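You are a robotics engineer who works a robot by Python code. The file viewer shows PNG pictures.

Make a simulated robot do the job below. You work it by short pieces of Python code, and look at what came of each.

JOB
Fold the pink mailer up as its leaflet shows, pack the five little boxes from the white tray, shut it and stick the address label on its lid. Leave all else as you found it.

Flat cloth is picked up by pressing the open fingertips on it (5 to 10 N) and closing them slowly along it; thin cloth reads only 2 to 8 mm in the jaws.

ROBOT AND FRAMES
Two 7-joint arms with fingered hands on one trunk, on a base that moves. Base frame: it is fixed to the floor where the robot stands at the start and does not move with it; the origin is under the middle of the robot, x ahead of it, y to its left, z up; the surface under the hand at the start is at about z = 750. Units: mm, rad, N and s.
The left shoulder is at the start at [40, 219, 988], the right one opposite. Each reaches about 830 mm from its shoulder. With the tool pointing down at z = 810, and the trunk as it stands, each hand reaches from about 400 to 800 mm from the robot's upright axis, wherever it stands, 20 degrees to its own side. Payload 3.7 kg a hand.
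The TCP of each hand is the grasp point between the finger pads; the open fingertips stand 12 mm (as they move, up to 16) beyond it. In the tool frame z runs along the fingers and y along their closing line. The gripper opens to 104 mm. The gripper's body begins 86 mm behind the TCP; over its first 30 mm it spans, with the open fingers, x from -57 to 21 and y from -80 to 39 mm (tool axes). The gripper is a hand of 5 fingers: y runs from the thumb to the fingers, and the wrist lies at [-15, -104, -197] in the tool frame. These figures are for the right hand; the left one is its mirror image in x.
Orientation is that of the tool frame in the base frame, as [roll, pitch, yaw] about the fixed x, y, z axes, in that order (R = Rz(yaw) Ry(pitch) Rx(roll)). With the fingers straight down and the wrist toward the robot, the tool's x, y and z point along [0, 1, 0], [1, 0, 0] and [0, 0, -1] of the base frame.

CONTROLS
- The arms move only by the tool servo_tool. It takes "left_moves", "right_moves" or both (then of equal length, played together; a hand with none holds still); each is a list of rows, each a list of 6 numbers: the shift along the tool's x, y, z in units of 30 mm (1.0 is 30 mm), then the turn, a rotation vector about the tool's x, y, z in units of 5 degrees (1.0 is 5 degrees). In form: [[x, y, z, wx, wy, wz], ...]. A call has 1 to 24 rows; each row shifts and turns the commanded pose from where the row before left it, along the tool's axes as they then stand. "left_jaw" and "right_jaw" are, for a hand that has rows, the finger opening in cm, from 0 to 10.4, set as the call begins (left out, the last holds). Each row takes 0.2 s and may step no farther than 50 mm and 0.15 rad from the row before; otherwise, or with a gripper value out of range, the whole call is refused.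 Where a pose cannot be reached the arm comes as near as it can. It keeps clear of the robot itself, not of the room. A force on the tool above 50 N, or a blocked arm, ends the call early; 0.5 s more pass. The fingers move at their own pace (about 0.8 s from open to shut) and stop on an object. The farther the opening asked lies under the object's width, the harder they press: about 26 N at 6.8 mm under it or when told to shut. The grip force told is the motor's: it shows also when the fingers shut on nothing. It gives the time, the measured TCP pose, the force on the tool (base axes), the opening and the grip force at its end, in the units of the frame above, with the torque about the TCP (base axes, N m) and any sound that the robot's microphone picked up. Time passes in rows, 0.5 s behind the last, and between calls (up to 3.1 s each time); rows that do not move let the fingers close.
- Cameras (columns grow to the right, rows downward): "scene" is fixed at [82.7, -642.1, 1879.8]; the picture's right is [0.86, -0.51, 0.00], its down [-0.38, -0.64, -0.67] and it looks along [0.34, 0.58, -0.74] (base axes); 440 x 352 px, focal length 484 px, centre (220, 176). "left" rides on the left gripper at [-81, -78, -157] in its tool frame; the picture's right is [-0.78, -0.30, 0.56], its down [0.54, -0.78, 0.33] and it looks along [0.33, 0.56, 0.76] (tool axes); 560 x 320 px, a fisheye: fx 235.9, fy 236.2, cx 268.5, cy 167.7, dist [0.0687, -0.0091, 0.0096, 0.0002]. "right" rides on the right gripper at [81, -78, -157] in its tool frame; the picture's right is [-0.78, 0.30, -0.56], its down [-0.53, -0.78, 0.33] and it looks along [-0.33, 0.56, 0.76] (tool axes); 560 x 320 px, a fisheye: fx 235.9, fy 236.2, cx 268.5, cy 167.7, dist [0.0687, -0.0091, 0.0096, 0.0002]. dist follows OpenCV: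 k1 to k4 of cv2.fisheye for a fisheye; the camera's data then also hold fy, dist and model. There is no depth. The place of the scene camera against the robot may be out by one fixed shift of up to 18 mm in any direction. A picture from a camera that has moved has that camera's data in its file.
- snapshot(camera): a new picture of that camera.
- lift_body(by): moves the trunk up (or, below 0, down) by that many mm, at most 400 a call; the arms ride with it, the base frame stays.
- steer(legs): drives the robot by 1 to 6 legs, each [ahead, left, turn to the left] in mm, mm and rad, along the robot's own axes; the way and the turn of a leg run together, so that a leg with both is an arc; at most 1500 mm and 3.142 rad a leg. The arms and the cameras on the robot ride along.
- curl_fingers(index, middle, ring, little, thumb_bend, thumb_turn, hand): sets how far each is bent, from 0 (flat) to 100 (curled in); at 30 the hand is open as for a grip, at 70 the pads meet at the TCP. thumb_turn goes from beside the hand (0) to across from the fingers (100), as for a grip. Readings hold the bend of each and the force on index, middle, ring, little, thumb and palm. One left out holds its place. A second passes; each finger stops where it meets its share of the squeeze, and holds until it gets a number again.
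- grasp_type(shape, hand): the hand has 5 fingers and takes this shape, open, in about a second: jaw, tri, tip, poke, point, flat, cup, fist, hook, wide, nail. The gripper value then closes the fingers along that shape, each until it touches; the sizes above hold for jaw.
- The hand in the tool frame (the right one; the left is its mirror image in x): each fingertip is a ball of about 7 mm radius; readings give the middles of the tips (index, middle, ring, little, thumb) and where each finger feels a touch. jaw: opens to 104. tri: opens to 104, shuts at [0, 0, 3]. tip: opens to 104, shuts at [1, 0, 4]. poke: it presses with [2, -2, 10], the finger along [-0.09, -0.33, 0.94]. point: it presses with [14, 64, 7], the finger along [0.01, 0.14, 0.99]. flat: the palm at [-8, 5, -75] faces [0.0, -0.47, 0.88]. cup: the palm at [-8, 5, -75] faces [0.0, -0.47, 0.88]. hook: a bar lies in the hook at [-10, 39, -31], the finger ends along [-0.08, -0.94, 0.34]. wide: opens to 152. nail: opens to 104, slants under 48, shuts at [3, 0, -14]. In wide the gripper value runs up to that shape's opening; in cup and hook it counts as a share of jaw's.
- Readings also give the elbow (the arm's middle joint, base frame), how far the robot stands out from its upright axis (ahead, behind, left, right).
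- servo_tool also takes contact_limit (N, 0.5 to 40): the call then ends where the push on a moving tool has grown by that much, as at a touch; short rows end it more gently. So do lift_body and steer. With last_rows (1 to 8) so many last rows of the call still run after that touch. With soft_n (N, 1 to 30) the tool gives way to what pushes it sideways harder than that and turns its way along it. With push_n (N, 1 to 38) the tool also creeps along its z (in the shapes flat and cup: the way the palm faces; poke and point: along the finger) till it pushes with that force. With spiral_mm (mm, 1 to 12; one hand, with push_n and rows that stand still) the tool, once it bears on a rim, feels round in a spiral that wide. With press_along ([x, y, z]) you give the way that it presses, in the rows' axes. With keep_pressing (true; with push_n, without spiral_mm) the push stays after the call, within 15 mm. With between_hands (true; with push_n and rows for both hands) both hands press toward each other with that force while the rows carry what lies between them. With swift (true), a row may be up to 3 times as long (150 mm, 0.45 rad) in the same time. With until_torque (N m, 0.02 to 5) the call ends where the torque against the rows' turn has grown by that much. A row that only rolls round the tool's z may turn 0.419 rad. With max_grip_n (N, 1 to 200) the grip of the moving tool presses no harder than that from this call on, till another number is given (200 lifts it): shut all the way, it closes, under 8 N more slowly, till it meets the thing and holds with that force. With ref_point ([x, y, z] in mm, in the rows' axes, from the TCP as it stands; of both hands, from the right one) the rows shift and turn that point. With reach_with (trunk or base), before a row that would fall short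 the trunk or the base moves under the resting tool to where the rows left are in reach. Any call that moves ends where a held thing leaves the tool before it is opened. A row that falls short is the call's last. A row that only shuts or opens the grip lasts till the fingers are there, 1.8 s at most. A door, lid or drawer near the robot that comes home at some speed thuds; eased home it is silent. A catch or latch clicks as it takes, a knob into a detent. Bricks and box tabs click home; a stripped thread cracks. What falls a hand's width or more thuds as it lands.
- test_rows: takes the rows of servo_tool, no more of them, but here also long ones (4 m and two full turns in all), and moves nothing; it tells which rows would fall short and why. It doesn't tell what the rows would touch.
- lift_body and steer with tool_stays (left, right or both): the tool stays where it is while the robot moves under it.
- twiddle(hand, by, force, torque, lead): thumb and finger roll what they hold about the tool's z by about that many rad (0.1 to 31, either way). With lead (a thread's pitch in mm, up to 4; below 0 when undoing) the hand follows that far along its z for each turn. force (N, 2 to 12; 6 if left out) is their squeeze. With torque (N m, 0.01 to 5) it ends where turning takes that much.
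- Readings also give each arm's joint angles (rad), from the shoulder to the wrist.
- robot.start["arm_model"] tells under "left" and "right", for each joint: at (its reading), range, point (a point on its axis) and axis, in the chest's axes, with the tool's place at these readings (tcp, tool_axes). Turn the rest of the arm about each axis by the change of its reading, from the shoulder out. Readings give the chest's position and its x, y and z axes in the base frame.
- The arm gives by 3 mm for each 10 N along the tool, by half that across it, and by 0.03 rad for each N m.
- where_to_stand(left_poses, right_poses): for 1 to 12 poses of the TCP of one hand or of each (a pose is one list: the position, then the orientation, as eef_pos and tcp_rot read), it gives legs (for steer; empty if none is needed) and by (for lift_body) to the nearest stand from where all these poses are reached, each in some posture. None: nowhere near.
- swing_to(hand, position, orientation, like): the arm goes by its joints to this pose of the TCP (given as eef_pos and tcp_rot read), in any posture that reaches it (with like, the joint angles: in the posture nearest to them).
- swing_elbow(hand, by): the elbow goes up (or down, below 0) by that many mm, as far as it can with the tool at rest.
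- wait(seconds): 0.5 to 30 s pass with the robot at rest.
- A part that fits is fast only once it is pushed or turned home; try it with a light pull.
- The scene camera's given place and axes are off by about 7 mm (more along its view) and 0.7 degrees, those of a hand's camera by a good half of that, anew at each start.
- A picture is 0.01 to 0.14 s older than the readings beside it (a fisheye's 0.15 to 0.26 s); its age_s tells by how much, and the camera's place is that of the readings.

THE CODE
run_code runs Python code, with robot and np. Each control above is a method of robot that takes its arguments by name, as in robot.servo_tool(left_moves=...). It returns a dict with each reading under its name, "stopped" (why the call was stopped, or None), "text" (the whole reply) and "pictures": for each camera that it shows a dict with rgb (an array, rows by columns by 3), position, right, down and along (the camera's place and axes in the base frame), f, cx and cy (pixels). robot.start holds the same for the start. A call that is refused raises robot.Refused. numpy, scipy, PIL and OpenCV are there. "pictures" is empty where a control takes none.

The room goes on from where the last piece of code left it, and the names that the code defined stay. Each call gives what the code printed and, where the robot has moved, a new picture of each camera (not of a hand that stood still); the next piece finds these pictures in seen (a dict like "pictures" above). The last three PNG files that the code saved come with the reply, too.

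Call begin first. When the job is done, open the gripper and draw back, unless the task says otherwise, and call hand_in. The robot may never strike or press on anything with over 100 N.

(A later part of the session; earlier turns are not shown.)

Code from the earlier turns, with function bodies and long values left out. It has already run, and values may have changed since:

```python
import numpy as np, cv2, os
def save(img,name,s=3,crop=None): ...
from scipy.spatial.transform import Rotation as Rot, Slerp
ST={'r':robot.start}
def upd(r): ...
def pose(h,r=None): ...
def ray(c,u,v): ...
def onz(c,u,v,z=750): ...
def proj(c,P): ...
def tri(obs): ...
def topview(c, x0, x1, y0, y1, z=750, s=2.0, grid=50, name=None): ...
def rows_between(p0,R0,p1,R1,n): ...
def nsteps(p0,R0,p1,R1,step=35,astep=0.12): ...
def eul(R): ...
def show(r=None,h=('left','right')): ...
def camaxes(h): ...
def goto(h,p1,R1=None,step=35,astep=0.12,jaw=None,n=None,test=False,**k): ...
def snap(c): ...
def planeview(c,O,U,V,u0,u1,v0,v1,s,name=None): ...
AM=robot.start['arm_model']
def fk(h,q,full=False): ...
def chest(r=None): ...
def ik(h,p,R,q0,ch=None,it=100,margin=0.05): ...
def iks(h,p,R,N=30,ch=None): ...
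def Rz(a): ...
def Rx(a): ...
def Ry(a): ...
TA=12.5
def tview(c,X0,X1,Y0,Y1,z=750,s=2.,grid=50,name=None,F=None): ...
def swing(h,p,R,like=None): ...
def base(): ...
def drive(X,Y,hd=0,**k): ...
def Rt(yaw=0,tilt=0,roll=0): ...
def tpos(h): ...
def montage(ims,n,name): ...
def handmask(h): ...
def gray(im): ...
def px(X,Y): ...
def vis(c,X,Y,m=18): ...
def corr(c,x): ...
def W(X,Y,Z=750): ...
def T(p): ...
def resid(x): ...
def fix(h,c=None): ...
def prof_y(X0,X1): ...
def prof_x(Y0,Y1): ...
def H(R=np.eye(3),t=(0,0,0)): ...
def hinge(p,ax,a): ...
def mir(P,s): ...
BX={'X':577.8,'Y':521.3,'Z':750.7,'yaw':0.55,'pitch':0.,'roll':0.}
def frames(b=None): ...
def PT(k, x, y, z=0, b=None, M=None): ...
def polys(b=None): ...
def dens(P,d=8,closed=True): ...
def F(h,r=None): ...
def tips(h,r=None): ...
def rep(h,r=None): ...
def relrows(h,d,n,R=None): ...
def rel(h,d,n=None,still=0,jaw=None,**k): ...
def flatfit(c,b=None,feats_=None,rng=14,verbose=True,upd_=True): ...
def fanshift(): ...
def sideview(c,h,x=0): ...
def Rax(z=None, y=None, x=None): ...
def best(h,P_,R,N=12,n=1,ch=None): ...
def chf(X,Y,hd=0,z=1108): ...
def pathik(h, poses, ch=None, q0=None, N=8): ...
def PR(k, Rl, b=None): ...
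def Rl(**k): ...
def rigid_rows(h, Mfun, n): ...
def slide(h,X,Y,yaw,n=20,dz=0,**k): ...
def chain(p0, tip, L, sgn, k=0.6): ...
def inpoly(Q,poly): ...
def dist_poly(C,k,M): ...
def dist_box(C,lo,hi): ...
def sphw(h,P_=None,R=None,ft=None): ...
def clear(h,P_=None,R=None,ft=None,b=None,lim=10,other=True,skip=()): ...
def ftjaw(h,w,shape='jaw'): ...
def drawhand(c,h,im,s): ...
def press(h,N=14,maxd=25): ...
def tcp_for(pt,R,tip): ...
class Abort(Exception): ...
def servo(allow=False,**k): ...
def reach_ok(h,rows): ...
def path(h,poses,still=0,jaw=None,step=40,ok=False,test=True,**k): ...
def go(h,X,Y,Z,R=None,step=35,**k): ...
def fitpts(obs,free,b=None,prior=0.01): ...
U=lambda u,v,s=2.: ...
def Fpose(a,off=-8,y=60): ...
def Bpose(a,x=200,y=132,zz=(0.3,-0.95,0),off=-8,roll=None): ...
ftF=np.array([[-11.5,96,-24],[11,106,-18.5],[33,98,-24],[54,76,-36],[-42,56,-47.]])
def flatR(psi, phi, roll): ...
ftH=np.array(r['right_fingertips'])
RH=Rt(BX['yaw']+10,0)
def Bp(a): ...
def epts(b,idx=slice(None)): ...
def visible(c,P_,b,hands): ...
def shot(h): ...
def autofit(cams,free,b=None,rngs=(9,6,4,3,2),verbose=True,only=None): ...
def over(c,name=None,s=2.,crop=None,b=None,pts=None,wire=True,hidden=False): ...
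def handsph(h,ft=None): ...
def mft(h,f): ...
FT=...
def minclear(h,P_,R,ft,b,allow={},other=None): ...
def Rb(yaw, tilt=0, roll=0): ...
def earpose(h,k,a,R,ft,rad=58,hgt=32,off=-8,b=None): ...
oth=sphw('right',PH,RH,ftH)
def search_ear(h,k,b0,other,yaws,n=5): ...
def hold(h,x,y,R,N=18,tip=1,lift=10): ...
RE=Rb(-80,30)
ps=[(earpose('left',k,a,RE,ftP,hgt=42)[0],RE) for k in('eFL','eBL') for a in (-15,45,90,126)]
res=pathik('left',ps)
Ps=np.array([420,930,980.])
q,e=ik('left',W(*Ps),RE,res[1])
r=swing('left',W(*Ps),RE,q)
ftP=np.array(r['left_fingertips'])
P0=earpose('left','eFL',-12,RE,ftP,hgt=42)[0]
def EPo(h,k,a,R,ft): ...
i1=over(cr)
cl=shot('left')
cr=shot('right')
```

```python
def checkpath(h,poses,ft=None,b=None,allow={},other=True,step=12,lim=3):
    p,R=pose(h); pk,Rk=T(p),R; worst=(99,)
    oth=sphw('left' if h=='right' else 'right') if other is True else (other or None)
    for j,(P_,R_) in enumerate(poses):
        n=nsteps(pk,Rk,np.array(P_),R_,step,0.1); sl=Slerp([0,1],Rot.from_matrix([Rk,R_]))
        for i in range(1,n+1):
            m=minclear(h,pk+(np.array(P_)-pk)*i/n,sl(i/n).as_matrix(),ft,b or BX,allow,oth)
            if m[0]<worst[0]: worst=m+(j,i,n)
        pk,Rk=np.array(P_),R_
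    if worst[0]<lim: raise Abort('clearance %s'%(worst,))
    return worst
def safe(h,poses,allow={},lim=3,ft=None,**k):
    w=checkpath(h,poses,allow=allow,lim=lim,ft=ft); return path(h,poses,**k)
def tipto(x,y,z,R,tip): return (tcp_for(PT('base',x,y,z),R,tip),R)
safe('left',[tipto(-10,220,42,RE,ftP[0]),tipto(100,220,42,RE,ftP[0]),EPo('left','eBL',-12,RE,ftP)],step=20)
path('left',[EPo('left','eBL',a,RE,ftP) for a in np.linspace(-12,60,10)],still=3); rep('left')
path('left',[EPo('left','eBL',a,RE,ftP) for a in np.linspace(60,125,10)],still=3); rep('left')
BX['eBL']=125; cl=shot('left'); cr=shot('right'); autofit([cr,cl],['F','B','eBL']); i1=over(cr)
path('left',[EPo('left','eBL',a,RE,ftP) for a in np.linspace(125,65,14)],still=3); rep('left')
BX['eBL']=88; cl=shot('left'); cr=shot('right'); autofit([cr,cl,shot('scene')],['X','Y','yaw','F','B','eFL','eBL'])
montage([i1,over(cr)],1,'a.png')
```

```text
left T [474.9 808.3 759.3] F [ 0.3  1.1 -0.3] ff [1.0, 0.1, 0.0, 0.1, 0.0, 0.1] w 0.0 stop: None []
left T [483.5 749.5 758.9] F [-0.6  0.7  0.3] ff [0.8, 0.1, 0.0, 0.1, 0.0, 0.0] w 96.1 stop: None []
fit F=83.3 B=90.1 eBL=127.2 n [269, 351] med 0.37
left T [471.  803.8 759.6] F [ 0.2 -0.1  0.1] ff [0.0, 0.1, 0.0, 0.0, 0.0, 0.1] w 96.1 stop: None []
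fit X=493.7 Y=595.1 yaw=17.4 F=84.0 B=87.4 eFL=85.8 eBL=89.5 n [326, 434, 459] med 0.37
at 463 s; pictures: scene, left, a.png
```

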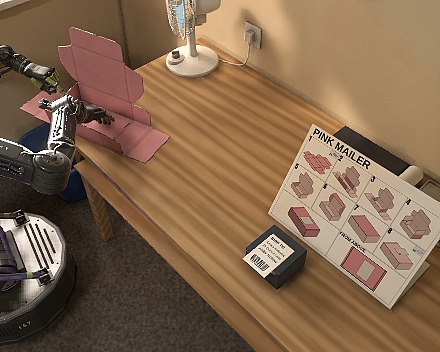

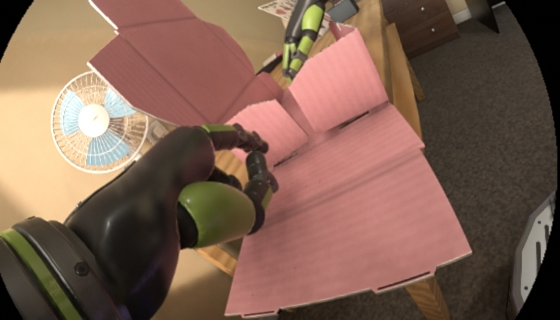

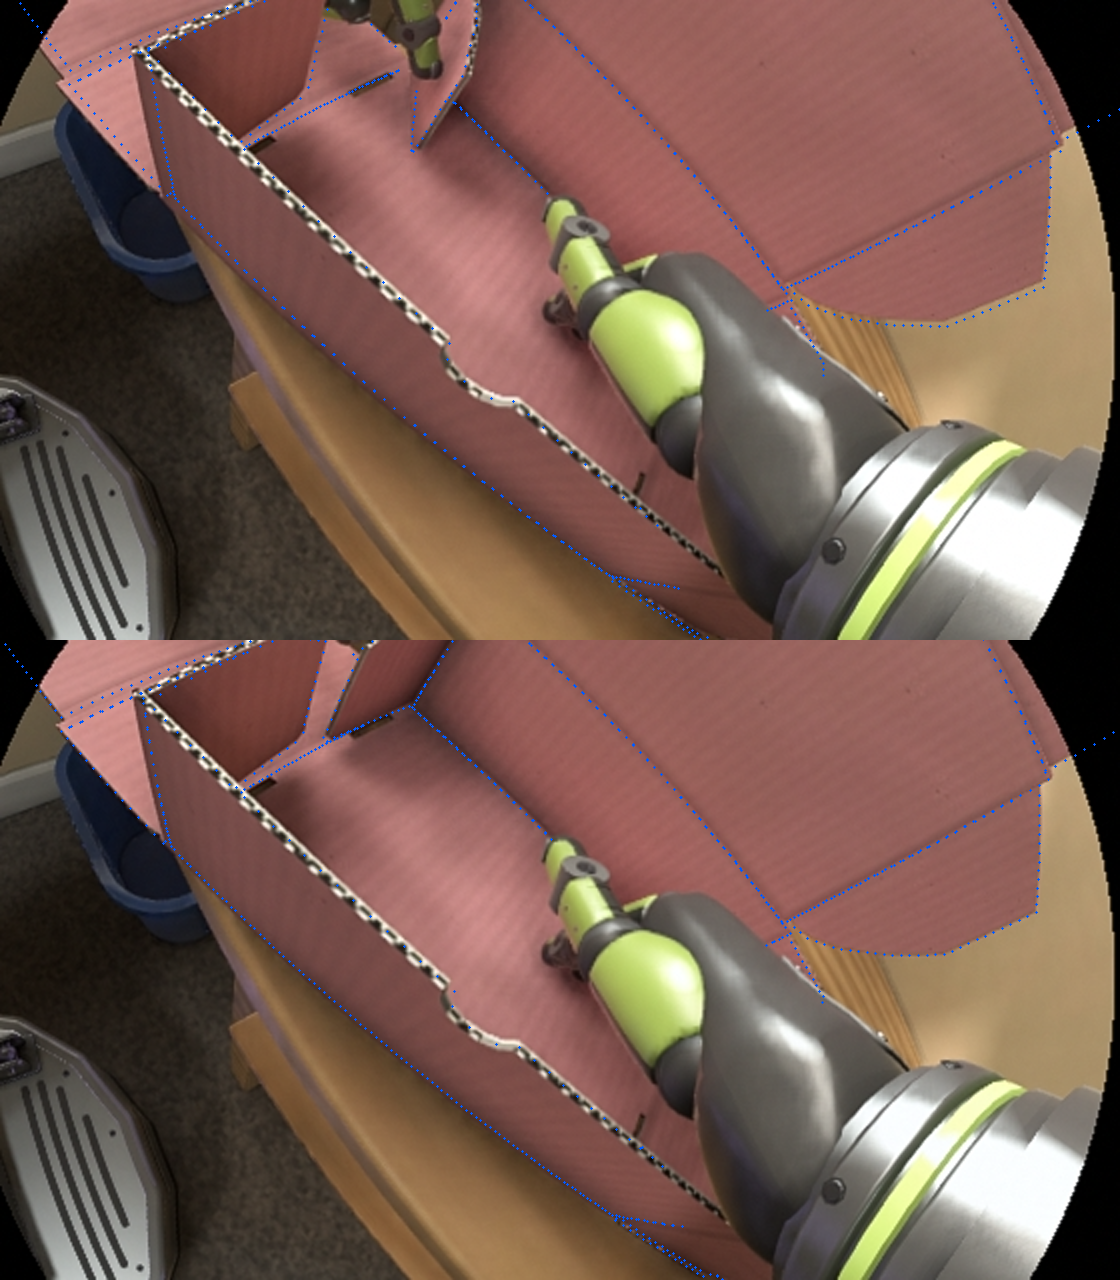

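```python
safe('left',[tipto(60,215,50,RE,ftP[0]),tipto(20,230,200,RE,ftP[0])],step=25)
rel('right',[0,0,20],n=2); safe('right',[tipto(-20,-60,150,RH,ftH[1])],step=25,lim=0)
def pathik(h,poses,ch=None,q0=None,N=10,nat=True):
    rg=np.array(AM[h]['range']); bestv=(-9,None,None)
    if q0 is not None: starts=[np.array(q0)]
    else:
        starts=[q for m,q,el in iks(h,W(*poses[0][0]),poses[0][1],N=N,ch=ch)[:2]]+[np.array(q) for q in ([1.0,0.6,-1.0,1.6,0.9,-1.1,0.3],[1.0,0.8,-1.2,1.6,1.5,-0.8,-0.5])]
    for q in starts:
        ms=[];qs=[]
        for P_,R in poses:
            q,e=ik(h,W(*P_),R,q,ch=ch,it=50,margin=0.0)
            ms.append(np.min(np.minimum(q-rg[:,0],rg[:,1]-q)) if e<5e-3 else -e); qs.append(q)
        if min(ms)>bestv[0]: bestv=(round(float(min(ms)),2),np.round(qs[0],2).tolist(),np.round(qs[-1],2).tolist())
    return bestv
ftPR=np.array(FT['point']); RER=Rb(80,30); ftHL=mft('left',ftH); RHL=Rb(-10,0); PHL=tcp_for(PT('base',5,35,8),RHL,ftHL[1])
ps=[(earpose('right',k,a,RER,ftPR,hgt=42)[0],RER) for k in('eFR','eBR') for a in (-15,90,126)]
for b_ in [(0,330,20),(20,380,25),(-20,420,15),(40,330,30)]:
    print(b_,pathik('right',ps,chf(*b_)),pathik('left',[(PHL,RHL)],chf(*b_))[:2])
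```

```text
(0, 330, 20) (-0.09, [1.51, 0.9, -2.3, 1.59, 0.36, 0.62, 0.79], [1.44, 0.41, -2.28, 0.92, 0.45, 0.84, 1.02]) (0.65, [0.9, 0.68, -1.21, 1.86, 0.56, -1.21, 0.93])
(20, 380, 25) (0.45, [0.24, 1.15, -0.69, 1.74, 2.39, -0.78, -1.61], [0.72, 0.72, -0.85, 1.24, 2.14, -0.94, -1.43]) (0.63, [0.8, 0.47, -1.14, 1.89, 0.43, -1.36, 0.89])
(-20, 420, 15) (-0.18, [1.61, 0.85, -2.5, 1.41, 0.4, 0.9, 0.76], [1.43, 0.38, -2.41, 0.74, 0.51, 1.09, 1.01]) (0.62, [0.87, 0.53, -1.21, 1.87, 0.43, -1.38, 1.07])
(40, 330, 30) (0.63, [-0.12, 0.56, 0.1, 1.87, 1.64, -1.22, -1.2], [0.42, 0.43, -0.2, 1.38, 1.54, -1.19, -1.2]) (0.65, [0.82, 0.52, -1.13, 1.86, 0.51, -1.27, 0.77])
at 468 s; pictures: scene, right, left
```

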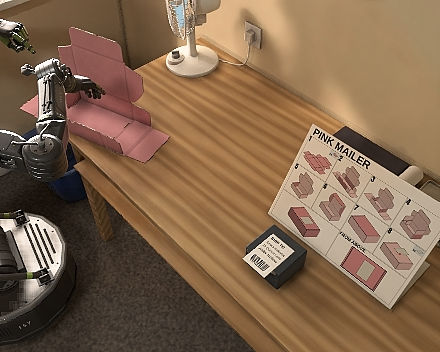

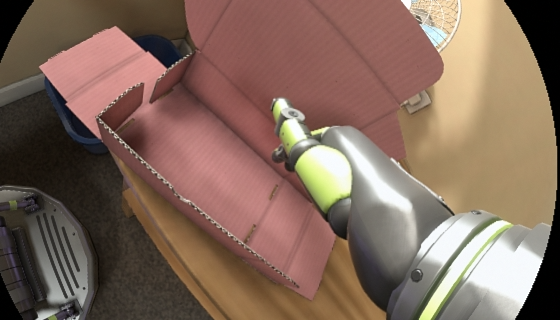

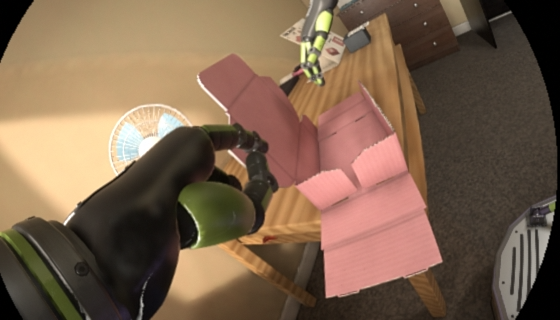

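```python
def drive(X,Y,hd=0,turn_first=True,**k):
    x,y,h=ST['r']['robot x, y, heading']; tgt=W(X,Y,0); dh=np.radians(hd+TA)-h; legs=[]
    turn=[[0,0,float(dh)]] if abs(dh)>0.004 else []
    d=Rz(-np.degrees(h+(dh if turn_first else 0)))@(tgt-[x,y,0]); mv=[[float(d[0]),float(d[1]),0]] if np.hypot(d[0],d[1])>3 else []
    r=upd(robot.steer(legs=turn+mv if turn_first else mv+turn,**k)); print('base',base(),r['stopped'])
    if r['stopped']: raise Abort(r['stopped'])
    return r
drive(-90,600,0,turn_first=False)
print(tpos('left'),tpos('right'))
upd(robot.grasp_type(shape='jaw',hand='right'))
RG=Rb(0,0); PG=PT('base',-80.5,-35,52)
go('right',*(PG+[0,0,80]),RG,jaw=4)
cr=shot('right'); cl=shot('left'); autofit([cr,cl,shot('scene')],['X','Y','yaw','F','B','eFL','eBL']); over(cr,'a.png')
RG=Rb(0,0); PG=PT('base',-82,-35,52)
safe('right',[(PG,RG)],step=15,contact_limit=4); rel('right',[0,0,0],n=3,jaw=1.2); rel('right',[0,0,0],n=5,jaw=0); rep('right')
```

```text
base [-82.1 600.7   0. ] None
[294.8 870.7 918.1] [367.3 518.4 904.3]
fit X=493.3 Y=596.3 yaw=17.2 F=83.2 B=87.5 eFL=87.7 eBL=91.5 n [452, 654, 493] med 0.43
right T [424.3 537.  803.7] F [0.  0.3 0.4] ff [15.4, 6.1, 1.9, 0.1, 23.3, 0.1] w 0.0 stop: None []
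at 479 s; pictures: scene, right, left, a.png
```

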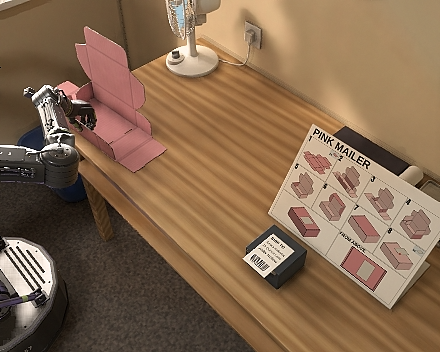

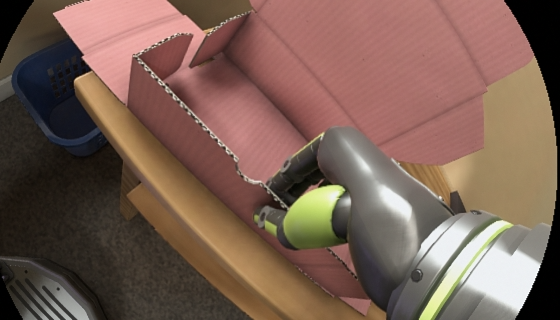

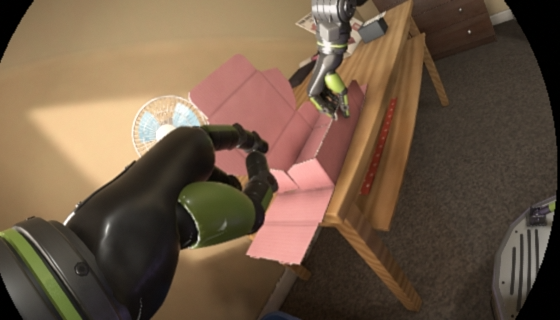

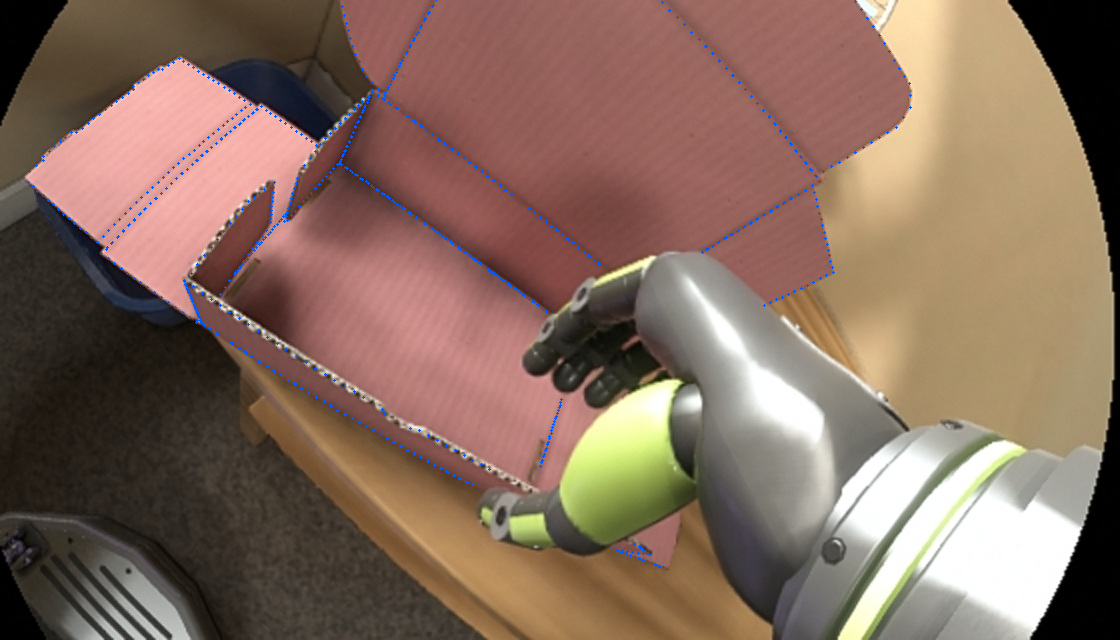

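```python
cr=shot('right'); cl=shot('left'); cs=shot('scene'); print(ST['r']['right_fingertips'])
fitpts([(cr,'iL',-73.5,279.3,(53,13)),(cr,'F',-153.7,120,(134,56)),(cr,'F',-143.2,0,(246,180)),(cr,'B',154.2,120,(252,11)),(cs,'iR',73.5,-279.3,(167,149)),(cs,'iR',-73.5,-279.3,(134,173))],['X','Y','yaw','F'])
autofit([cr,cl,cs],['X','Y','Z','yaw','pitch','roll','F','B','eFL','eBL']); montage([over(cr),over(cl)],1,'a.png')
```

```text
[[4.9, 7.9, 3.9], [-11.9, 5.2, 2.1], [-27.9, 2.3, -1.0], [-42.5, 3.4, -13.4], [1.3, -4.1, 3.3]]
{'X': 505.2, 'Y': 579.7, 'yaw': 4.5, 'F': 86.6} res [1.  1.  4.7 0.7 0.8 0.2]
fit X=504.3 Y=583.0 Z=750.3 yaw=4.7 pitch=0.2 roll=0.3 F=88.8 B=87.4 eFL=88.1 eBL=92.4 n [409, 529, 499] med 0.39
at 479 s; pictures: a.png
```

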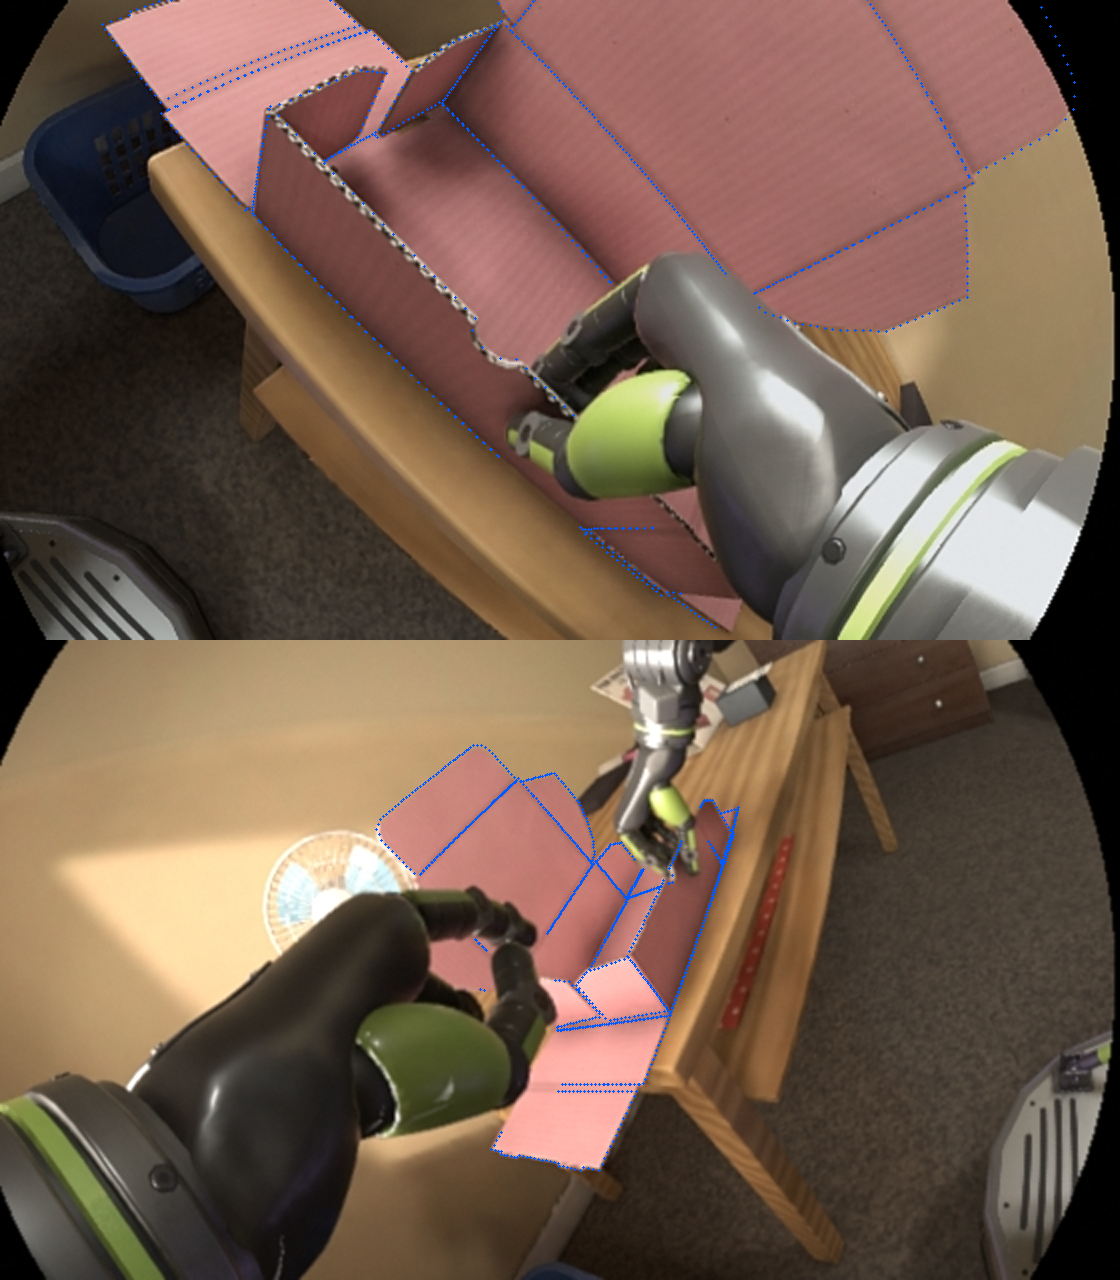

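```python
BX.update(Z=750.7,pitch=0,roll=0)
slide('right',470,588,-14,n=20,contact_limit=8)
cr=shot('right'); cl=shot('left'); cs=shot('scene'); autofit([cr,cl,cs],['X','Y','yaw','F','B'],rngs=(14,9,6,4,3,2))
rel('right',[0,0,0],n=4,jaw=3.5)
cr=shot('right'); cl=shot('left'); cs=shot('scene'); autofit([cr,cl,cs],['X','Y','yaw','F','B'],rngs=(14,9,6,4,3,2))
rel('right',[0,0,90],n=5)
cr=shot('right'); cl=shot('left'); cs=shot('scene'); autofit([cr,cl,cs],['X','Y','yaw','F','B','eFL','eBL']); over(cr,'a.png')
RER=Rb(80,30); RHL=Rb(-10,0); PHL=tcp_for(PT('base',5,35,8),RHL,ftHL[1])
ps=[(earpose('right',k,a,RER,ftPR,hgt=42)[0],RER) for k in('eFR','eBR') for a in (-15,90,126)]
for b_ in [(-80,600,0),(-60,520,0),(-100,520,0),(-60,450,5)]:
    print(b_,pathik('right',ps,chf(*b_)),pathik('left',[(PHL,RHL)],chf(*b_))[:2])
```

```text
right T [380.8 571.3 805.3] F [0.6 1.  0.3] ff [15.0, 6.4, 3.8, 0.3, 25.5, 0.1] w 0.0 stop: None []
fit X=466.2 Y=598.0 yaw=-7.3 F=88.8 B=87.4 n [393, 524, 491] med 0.45
fit X=466.0 Y=598.0 yaw=-7.3 F=88.3 B=87.5 n [388, 501, 501] med 0.45
fit X=466.8 Y=598.9 yaw=-7.3 F=87.5 B=87.4 eFL=87.9 eBL=92.3 n [416, 583, 519] med 0.43
(-80, 600, 0) (-2.47, [0.45, 1.11, -0.85, 1.64, 2.42, -0.8, -1.61], [1.68, -0.4, -1.18, 0.03, 2.09, -2.01, -3.0]) (0.72, [0.92, 0.49, -1.24, 1.79, 0.51, -1.27, 0.93])
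(-60, 520, 0) (0.68, [0.41, 1.02, -0.87, 1.83, 2.14, -0.61, -1.35], [0.78, 0.6, -0.97, 1.28, 2.04, -0.79, -1.3]) (0.57, [0.72, 0.69, -1.01, 1.95, 0.53, -1.25, 0.76])
(-100, 520, 0) (-2.4, [0.55, 0.95, -0.94, 1.68, 2.18, -0.67, -1.37], [1.67, -0.4, -1.09, 0.03, 2.14, -2.01, -3.0]) (0.72, [0.94, 0.69, -1.23, 1.79, 0.64, -1.11, 0.81])
(-60, 450, 5) (0.57, [0.5, 1.02, -1.05, 1.94, 1.95, -0.37, -1.11], [0.8, 0.62, -1.07, 1.38, 1.98, -0.6, -1.15]) (0.63, [0.8, 0.79, -1.08, 1.89, 0.68, -1.09, 0.64])
at 487 s; pictures: scene, right, a.png
```

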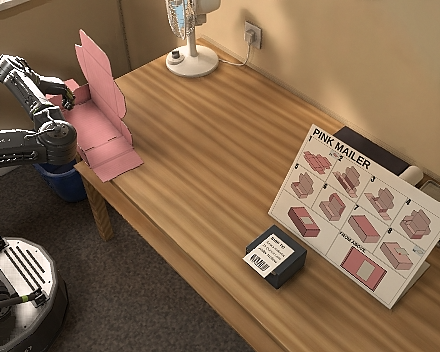

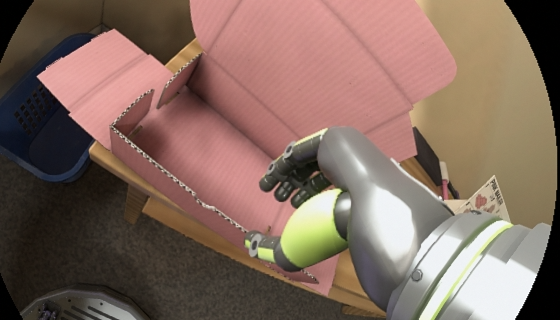

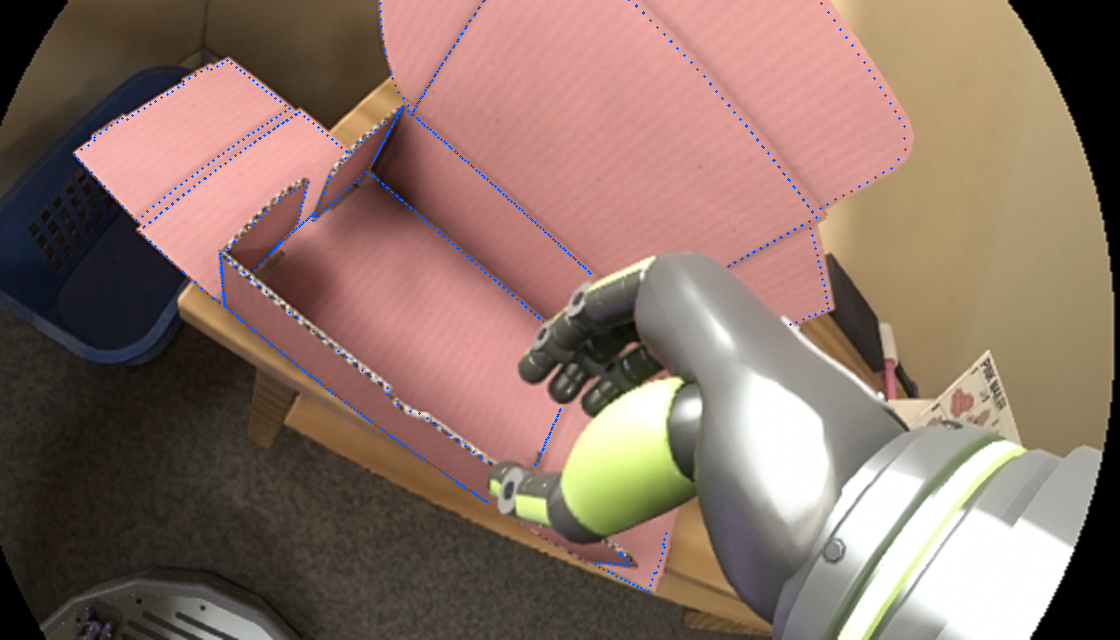

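```python
go('right',360,480,930)
drive(-60,520,0)
def repose(h,Ps,R,qwork):
    q=np.array(qwork,float); q,e=ik(h,W(*Ps),R,q); assert e<5e-3,e
    r=swing(h,W(*Ps),R,q); print(h,np.round(r[h+'_joint angles'],2).tolist(),'want',np.round(q,2).tolist(),'elbow',T(r[h+'_elbow'])); return r
def holdshape(h):
    upd(robot.grasp_type(shape='flat',hand=h))
    return np.array(upd(robot.curl_fingers(index=31,middle=30,ring=30,little=25,hand=h))[h+'_fingertips'])
repose('left',(370,800,960),Rt(-25,5),[0.9,0.7,-1.1,1.9,0.6,-1.2,0.7])
ftHL=holdshape('left'); print(ftHL)
upd(robot.grasp_type(shape='point',hand='right'))
r=repose('right',(400,300,930),RER,[0.41,1.02,-0.87,1.83,2.14,-0.61,-1.35]); ftPR=np.array(r['right_fingertips'])
safe('left',[tipto(0,40,120,RHL,ftHL[1])])
cr=shot('right'); cl=shot('left'); cs=shot('scene'); autofit([cr,cl,cs],['X','Y','yaw','F','B'],rngs=(14,9,6,4,3,2))
hold('left',5,40,RHL,16)
montage([over(shot('right')),over(shot('left'))],1,'a.png')
```

```text
base [-61.6 519.2  -0.2] None
left [0.95, 1.37, -0.73, 2.2, 1.36, -1.14, 0.37] want [1.0, 1.39, -0.78, 2.19, 1.38, -1.12, 0.36] elbow [  52.4 1050.  1074.7]
[[ -6.7  68.9  -1.7]
 [ 10.8  62.4   4. ]
 [ 27.8  60.4  -0.3]
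 [ 48.3  58.9 -20.9]
 [-40.1  56.  -46.2]]
right [0.72, 1.14, -0.64, 1.74, 2.23, -1.02, -1.06] want [0.77, 1.16, -0.72, 1.73, 2.27, -0.99, -1.11] elbow [  85.    20.4 1004. ]
fit X=465.8 Y=598.5 yaw=-7.2 F=89.5 B=87.7 n [576, 521, 379] med 0.44
left T [419.  644.7 763.3] F [-2.4  1.8 12.5] ff [0.1, 15.5, 0.0, 0.0, 0.1, 0.1] w 45.3 stop: None []
at 508 s; pictures: scene, right, left, a.png
```

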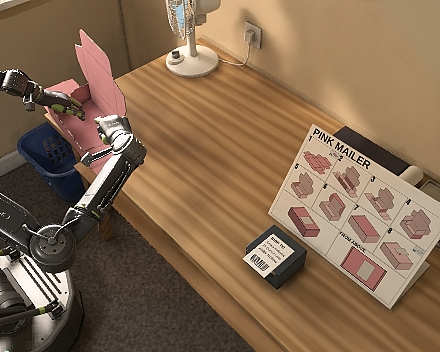

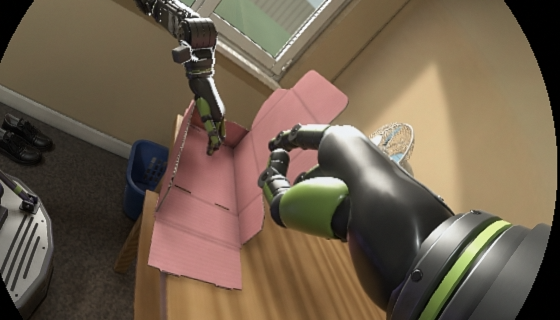

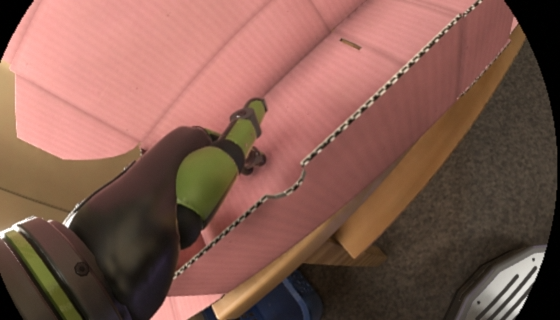

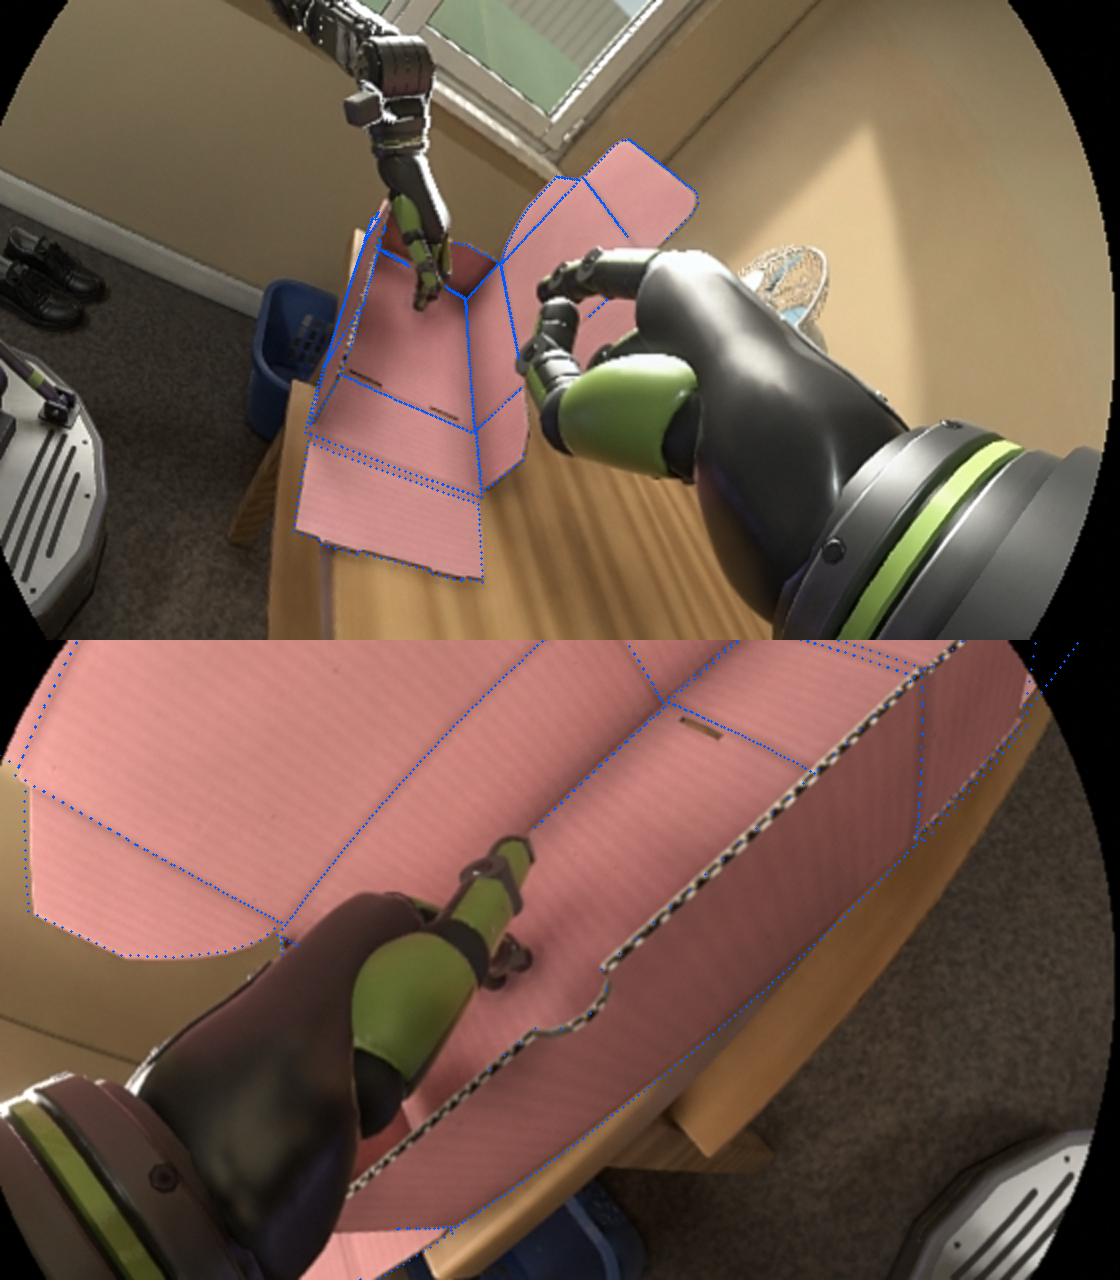

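```python
def look(free,cams=('right','left','scene'),**k):
    cs_=[shot(c) for c in cams]; autofit(cs_,free,**k); return cs_
P0=EPo('right','eFR',-12,RER,ftPR)[0]
safe('right',[(P0+[0,0,60],RER),(P0,RER)],step=25); print(ST['r']['right_joint angles'],T(ST['r']['right_elbow']))
path('right',[EPo('right','eFR',a,RER,ftPR) for a in np.linspace(-12,125,20)],still=3); rep('right')
BX['eFR']=125; look(['F','eFR'],('right','left'))
path('right',[EPo('right','eFR',a,RER,ftPR) for a in np.linspace(125,70,14)],still=3)
BX['eFR']=88; look(['X','Y','yaw','F','eFR'])
safe('right',[tipto(-10,-220,42,RER,ftPR[0]),tipto(100,-220,42,RER,ftPR[0]),EPo('right','eBR',-12,RER,ftPR)],step=20); print(ST['r']['right_joint angles'],T(ST['r']['right_elbow']))
path('right',[EPo('right','eBR',a,RER,ftPR) for a in np.linspace(-12,124,20)],still=3); rep('right')
BX['eBR']=125; look(['B','eBR'],('right','left'))
path('right',[EPo('right','eBR',a,RER,ftPR) for a in np.linspace(124,65,14)],still=3)
safe('right',[tipto(50,-215,60,RER,ftPR[0]),tipto(0,-230,140,RER,ftPR[0])],step=20,allow={'eBR':['index3','index2']})
BX['eBR']=88; cs_=look(['X','Y','yaw','F','B','eFR','eBR','eFL','eBL'])
montage([over(cs_[0]),over(cs_[1])],1,'a.png')
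```

```text
[0.353, 0.976, -0.754, 1.803, 2.059, -0.682, -1.3] [ 53.8  47.4 934.9]
right T [425.2 451.6 757.2] F [ 0.2 -0.9 -0. ] ff [0.9, 0.0, 0.1, 0.1, 0.1, 0.1] w 95.9 stop: None []
fit F=89.8 eFR=123.3 n [426, 258] med 0.35
fit X=466.7 Y=598.6 yaw=-7.2 F=87.1 eFR=89.7 n [421, 293, 430] med 0.42
[0.906, 0.471, -0.763, 0.709, 2.065, -1.178, -1.597] [214.6 170.9 940.3]
right T [481.1 449.5 759. ] F [-0.5 -0.9  0.4] ff [1.0, 0.0, 0.1, 0.0, 0.0, 0.0] w 0.0 stop: None []
fit B=89.8 eBR=131.5 n [378, 233] med 0.33
fit X=465.7 Y=598.5 yaw=-7.0 F=85.3 B=86.9 eFR=91.4 eBR=92.8 eFL=87.1? eBL=99.5? n [534, 280, 383] med 0.45
at 539 s; pictures: scene, right, a.png
```

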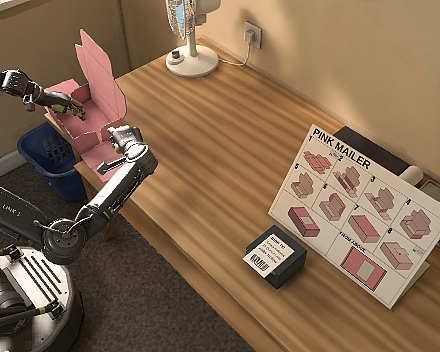

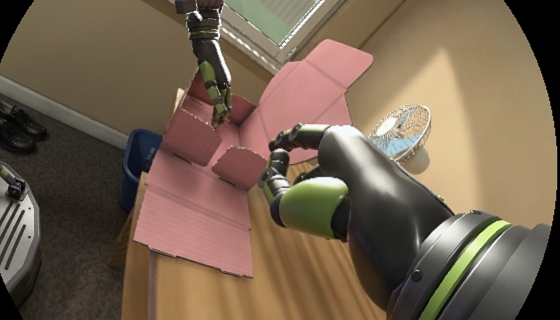

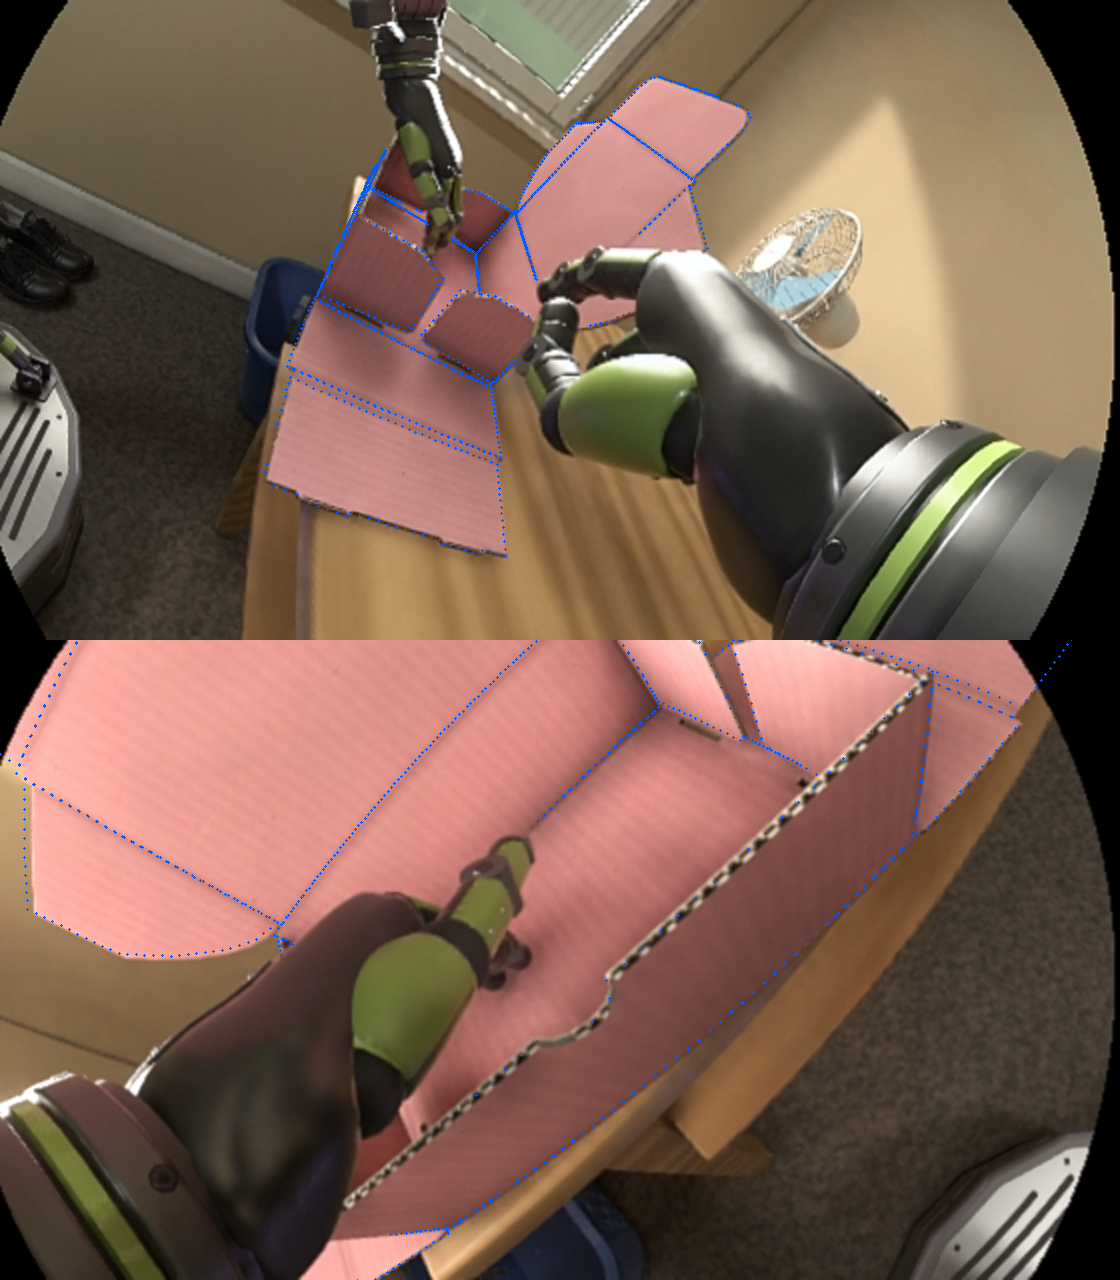

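```python
BX.update(eFL=88,eBL=92)
ftFR=mft('left',ftF); RW=Rb(40,30)
def wingpose(h,a,R,ft,x,rad=115,off=-8,tip=1):
    s=1 if h=='left' else -1; n='L' if s>0 else 'R'; b=dict(BX,**{'o'+n:a})
    return tcp_for(PT('i'+n,x,s*(123.2+rad),off,b),R,ft[tip]),b
for a,x,off in ((0,-100,-14),(0,-67,-14),(0,-67,-8),(8,-67,-8),(14,-60,-8),(25,-50,-8),(45,-50,-8),(70,-50,-8),(90,-50,-8)):
    P_,b=wingpose('right',a,RW,ftFR,x,off=off); print(a,P_,clear('right',P_,RW,ftFR,b,lim=12))
ps=[(wingpose('right',a,RW,ftFR,x,off=off)[0],RW) for a,x,off in ((0,-100,60),(0,-100,-14),(0,-67,-14),(45,-50,-8),(90,-50,-8))]
print(pathik('right',ps,q0=ST['r']['right_joint angles']))
c=shot('right'); tview(c,330,560,250,560,z=750,s=3,grid=20,name='a.png')
```

```text
0 [262.2 338.5 667.7] []
0 [295.  334.5 667.7] [('iR', 'ring2', 2), ('table', 'ring3', 4)]
0 [295.  334.5 673.7] [('iR', 'ring2', -4), ('table', 'ring3', 4)]
8 [295.  334.5 689.8] [('iR', 'middle3', -1), ('table', 'ring3', 8)]
14 [302.1 335.1 701.7] [('iR', 'middle2', -1)]
25 [312.8 339.8 723. ] [('iR', 'index3', -4)]
45 [315.3 360.2 757.3] [('iR', 'index3', -7)]
70 [320.2 400.1 787. ] [('iR', 'index3', -7)]
90 [324.9 438.6 796.7] [('iR', 'index3', -6)]
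(0.0, [0.02, 1.29, -1.04, 2.27, 2.17, 0.49, -1.34], [0.55, 0.98, -1.3, 2.33, 2.86, 0.77, -1.92])
at 539 s; pictures: a.png
```

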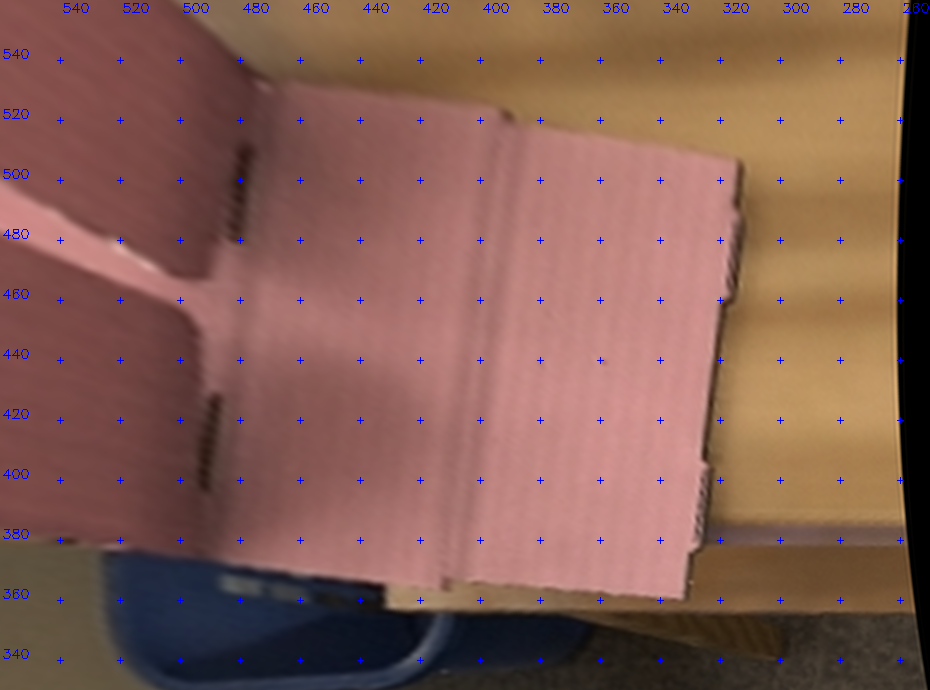

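```python
RW=Rb(36,29)
WP=((0,-105,60),(0,-105,-15),(0,-68,-15),(8,-68,-8),(45,-50,-8),(90,-50,-8))
ps=[(wingpose('right',a,RW,ftFR,x,off=off)[0],RW) for a,x,off in WP]
res=pathik('right',ps); print(res)
rel('left',[0,0,14],n=2); hold('left',0,10,RHL,20)
go('right',400,260,900)
ftFR=np.array(upd(robot.grasp_type(shape='flat',hand='right'))['right_fingertips']); print(ftFR)
repose('right',(340,230,860),RW,res[1])
ps=[(wingpose('right',a,RW,ftFR,x,off=off)[0],RW) for a,x,off in WP]
safe('right',ps[:2],step=25); print(ST['r']['right_joint angles'],T(ST['r']['right_elbow']))
safe('right',ps[2:3],step=8,contact_limit=3,lim=1); rep('right'); print(tips('right'))
over(shot('right'),'a.png')
```

```text
(0.15, [-0.55, 0.98, -0.36, 2.33, -0.4, -0.36, 1.0], [0.15, 0.79, -0.86, 2.36, -0.13, -0.85, 0.83])
left T [410.3 613.  759.5] F [-1.9  2.1 14.9] ff [0.6, 16.2, 0.0, 0.1, 0.0, 0.1] w 45.0 stop: None []
[[ 12.3  92.8 -20.5]
 [ -9.2 101.2 -13.7]
 [-32.1  89.5 -14.7]
 [-55.7  67.4 -28.8]
 [ 42.8  56.2 -46.9]]
right [-1.06, 1.39, 0.61, 2.24, 0.73, -0.15, 0.5] want [-1.1, 1.4, 0.65, 2.25, 0.63, -0.15, 0.61] elbow [ -57.3  -10.3 1071.6]
[-0.56, 0.71, -0.293, 2.094, 0.094, -0.168, 0.323] [-136.1  102.9  893.2]
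Traceback (most recent call last):
  File "code72", line 12, in <module>
    safe('right',ps[2:3],step=8,contact_limit=3,lim=1); rep('right'); print(tips('right'))
    ~~~~^^^^^^^^^^^^^^^^^^^^^^^^^^^^^^^^^^^^^^^^^^^^^^
  File "code64", line 14, in safe
    w=checkpath(h,poses,allow=allow,lim=lim,ft=ft); return path(h,poses,**k)
  File "code64", line 11, in checkpath
    if worst[0]<lim: raise Abort('clearance %s'%(worst,))
                     ^^^^^^^^^^^^^^^^^^^^^^^^^^^^^^^^^^^^
Abort: clearance (-3.3434850273051957, 'iR', 'middle3', 0, 3, 3)
at 554 s; pictures: scene, right, left
```

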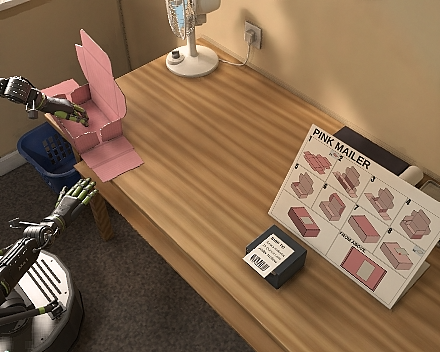

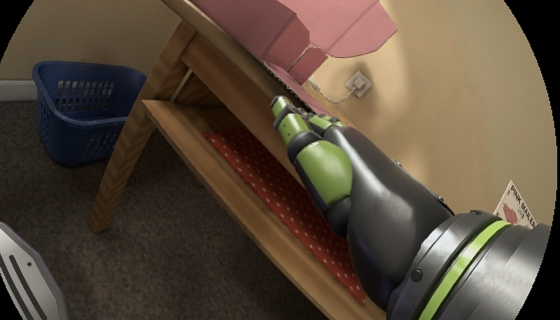

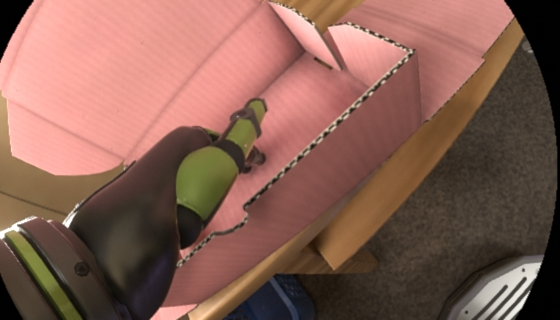

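```python
ftFR=np.array(ST['r']['right_fingertips']); print(ftFR)
ps=[(wingpose('right',a,RW,ftFR,x,off=off)[0],RW) for a,x,off in ((0,-95,-16),(0,-68,-16))]
print(clear('right',*ps[1],lim=12))
safe('right',ps,step=8,contact_limit=3,lim=1); rep('right'); print(tips('right'))
cs_=look(['X','Y','yaw']); over(cs_[0],'a.png',4,(180,40,400,200),pts=tips('right'))
```

```text
[[ 10.7  94.  -21.1]
 [-11.  106.1 -20.5]
 [-32.5  97.3 -23.7]
 [-54.1  76.2 -36.6]
 [ 40.2  56.3 -47. ]]
[('iR', 'middle3', 6), ('table', 'ring3', 6)]
right T [288.8 337.5 663.4] F [ 0.2 -0.1 -0.1] ff [0.0, 0.0, 0.0, 0.0, 0.0, 0.0] w 0.0 stop: None []
[[346.7 381.7 727.3]
 [366.8 368.  732.6]
 [369.1 344.7 731.1]
 [358.  313.8 732.1]
 [292.6 385.4 731.9]]
fit X=466.3 Y=596.3 yaw=-6.6 n [235, 349, 479] med 0.42
at 556 s; pictures: scene, right, a.png
```

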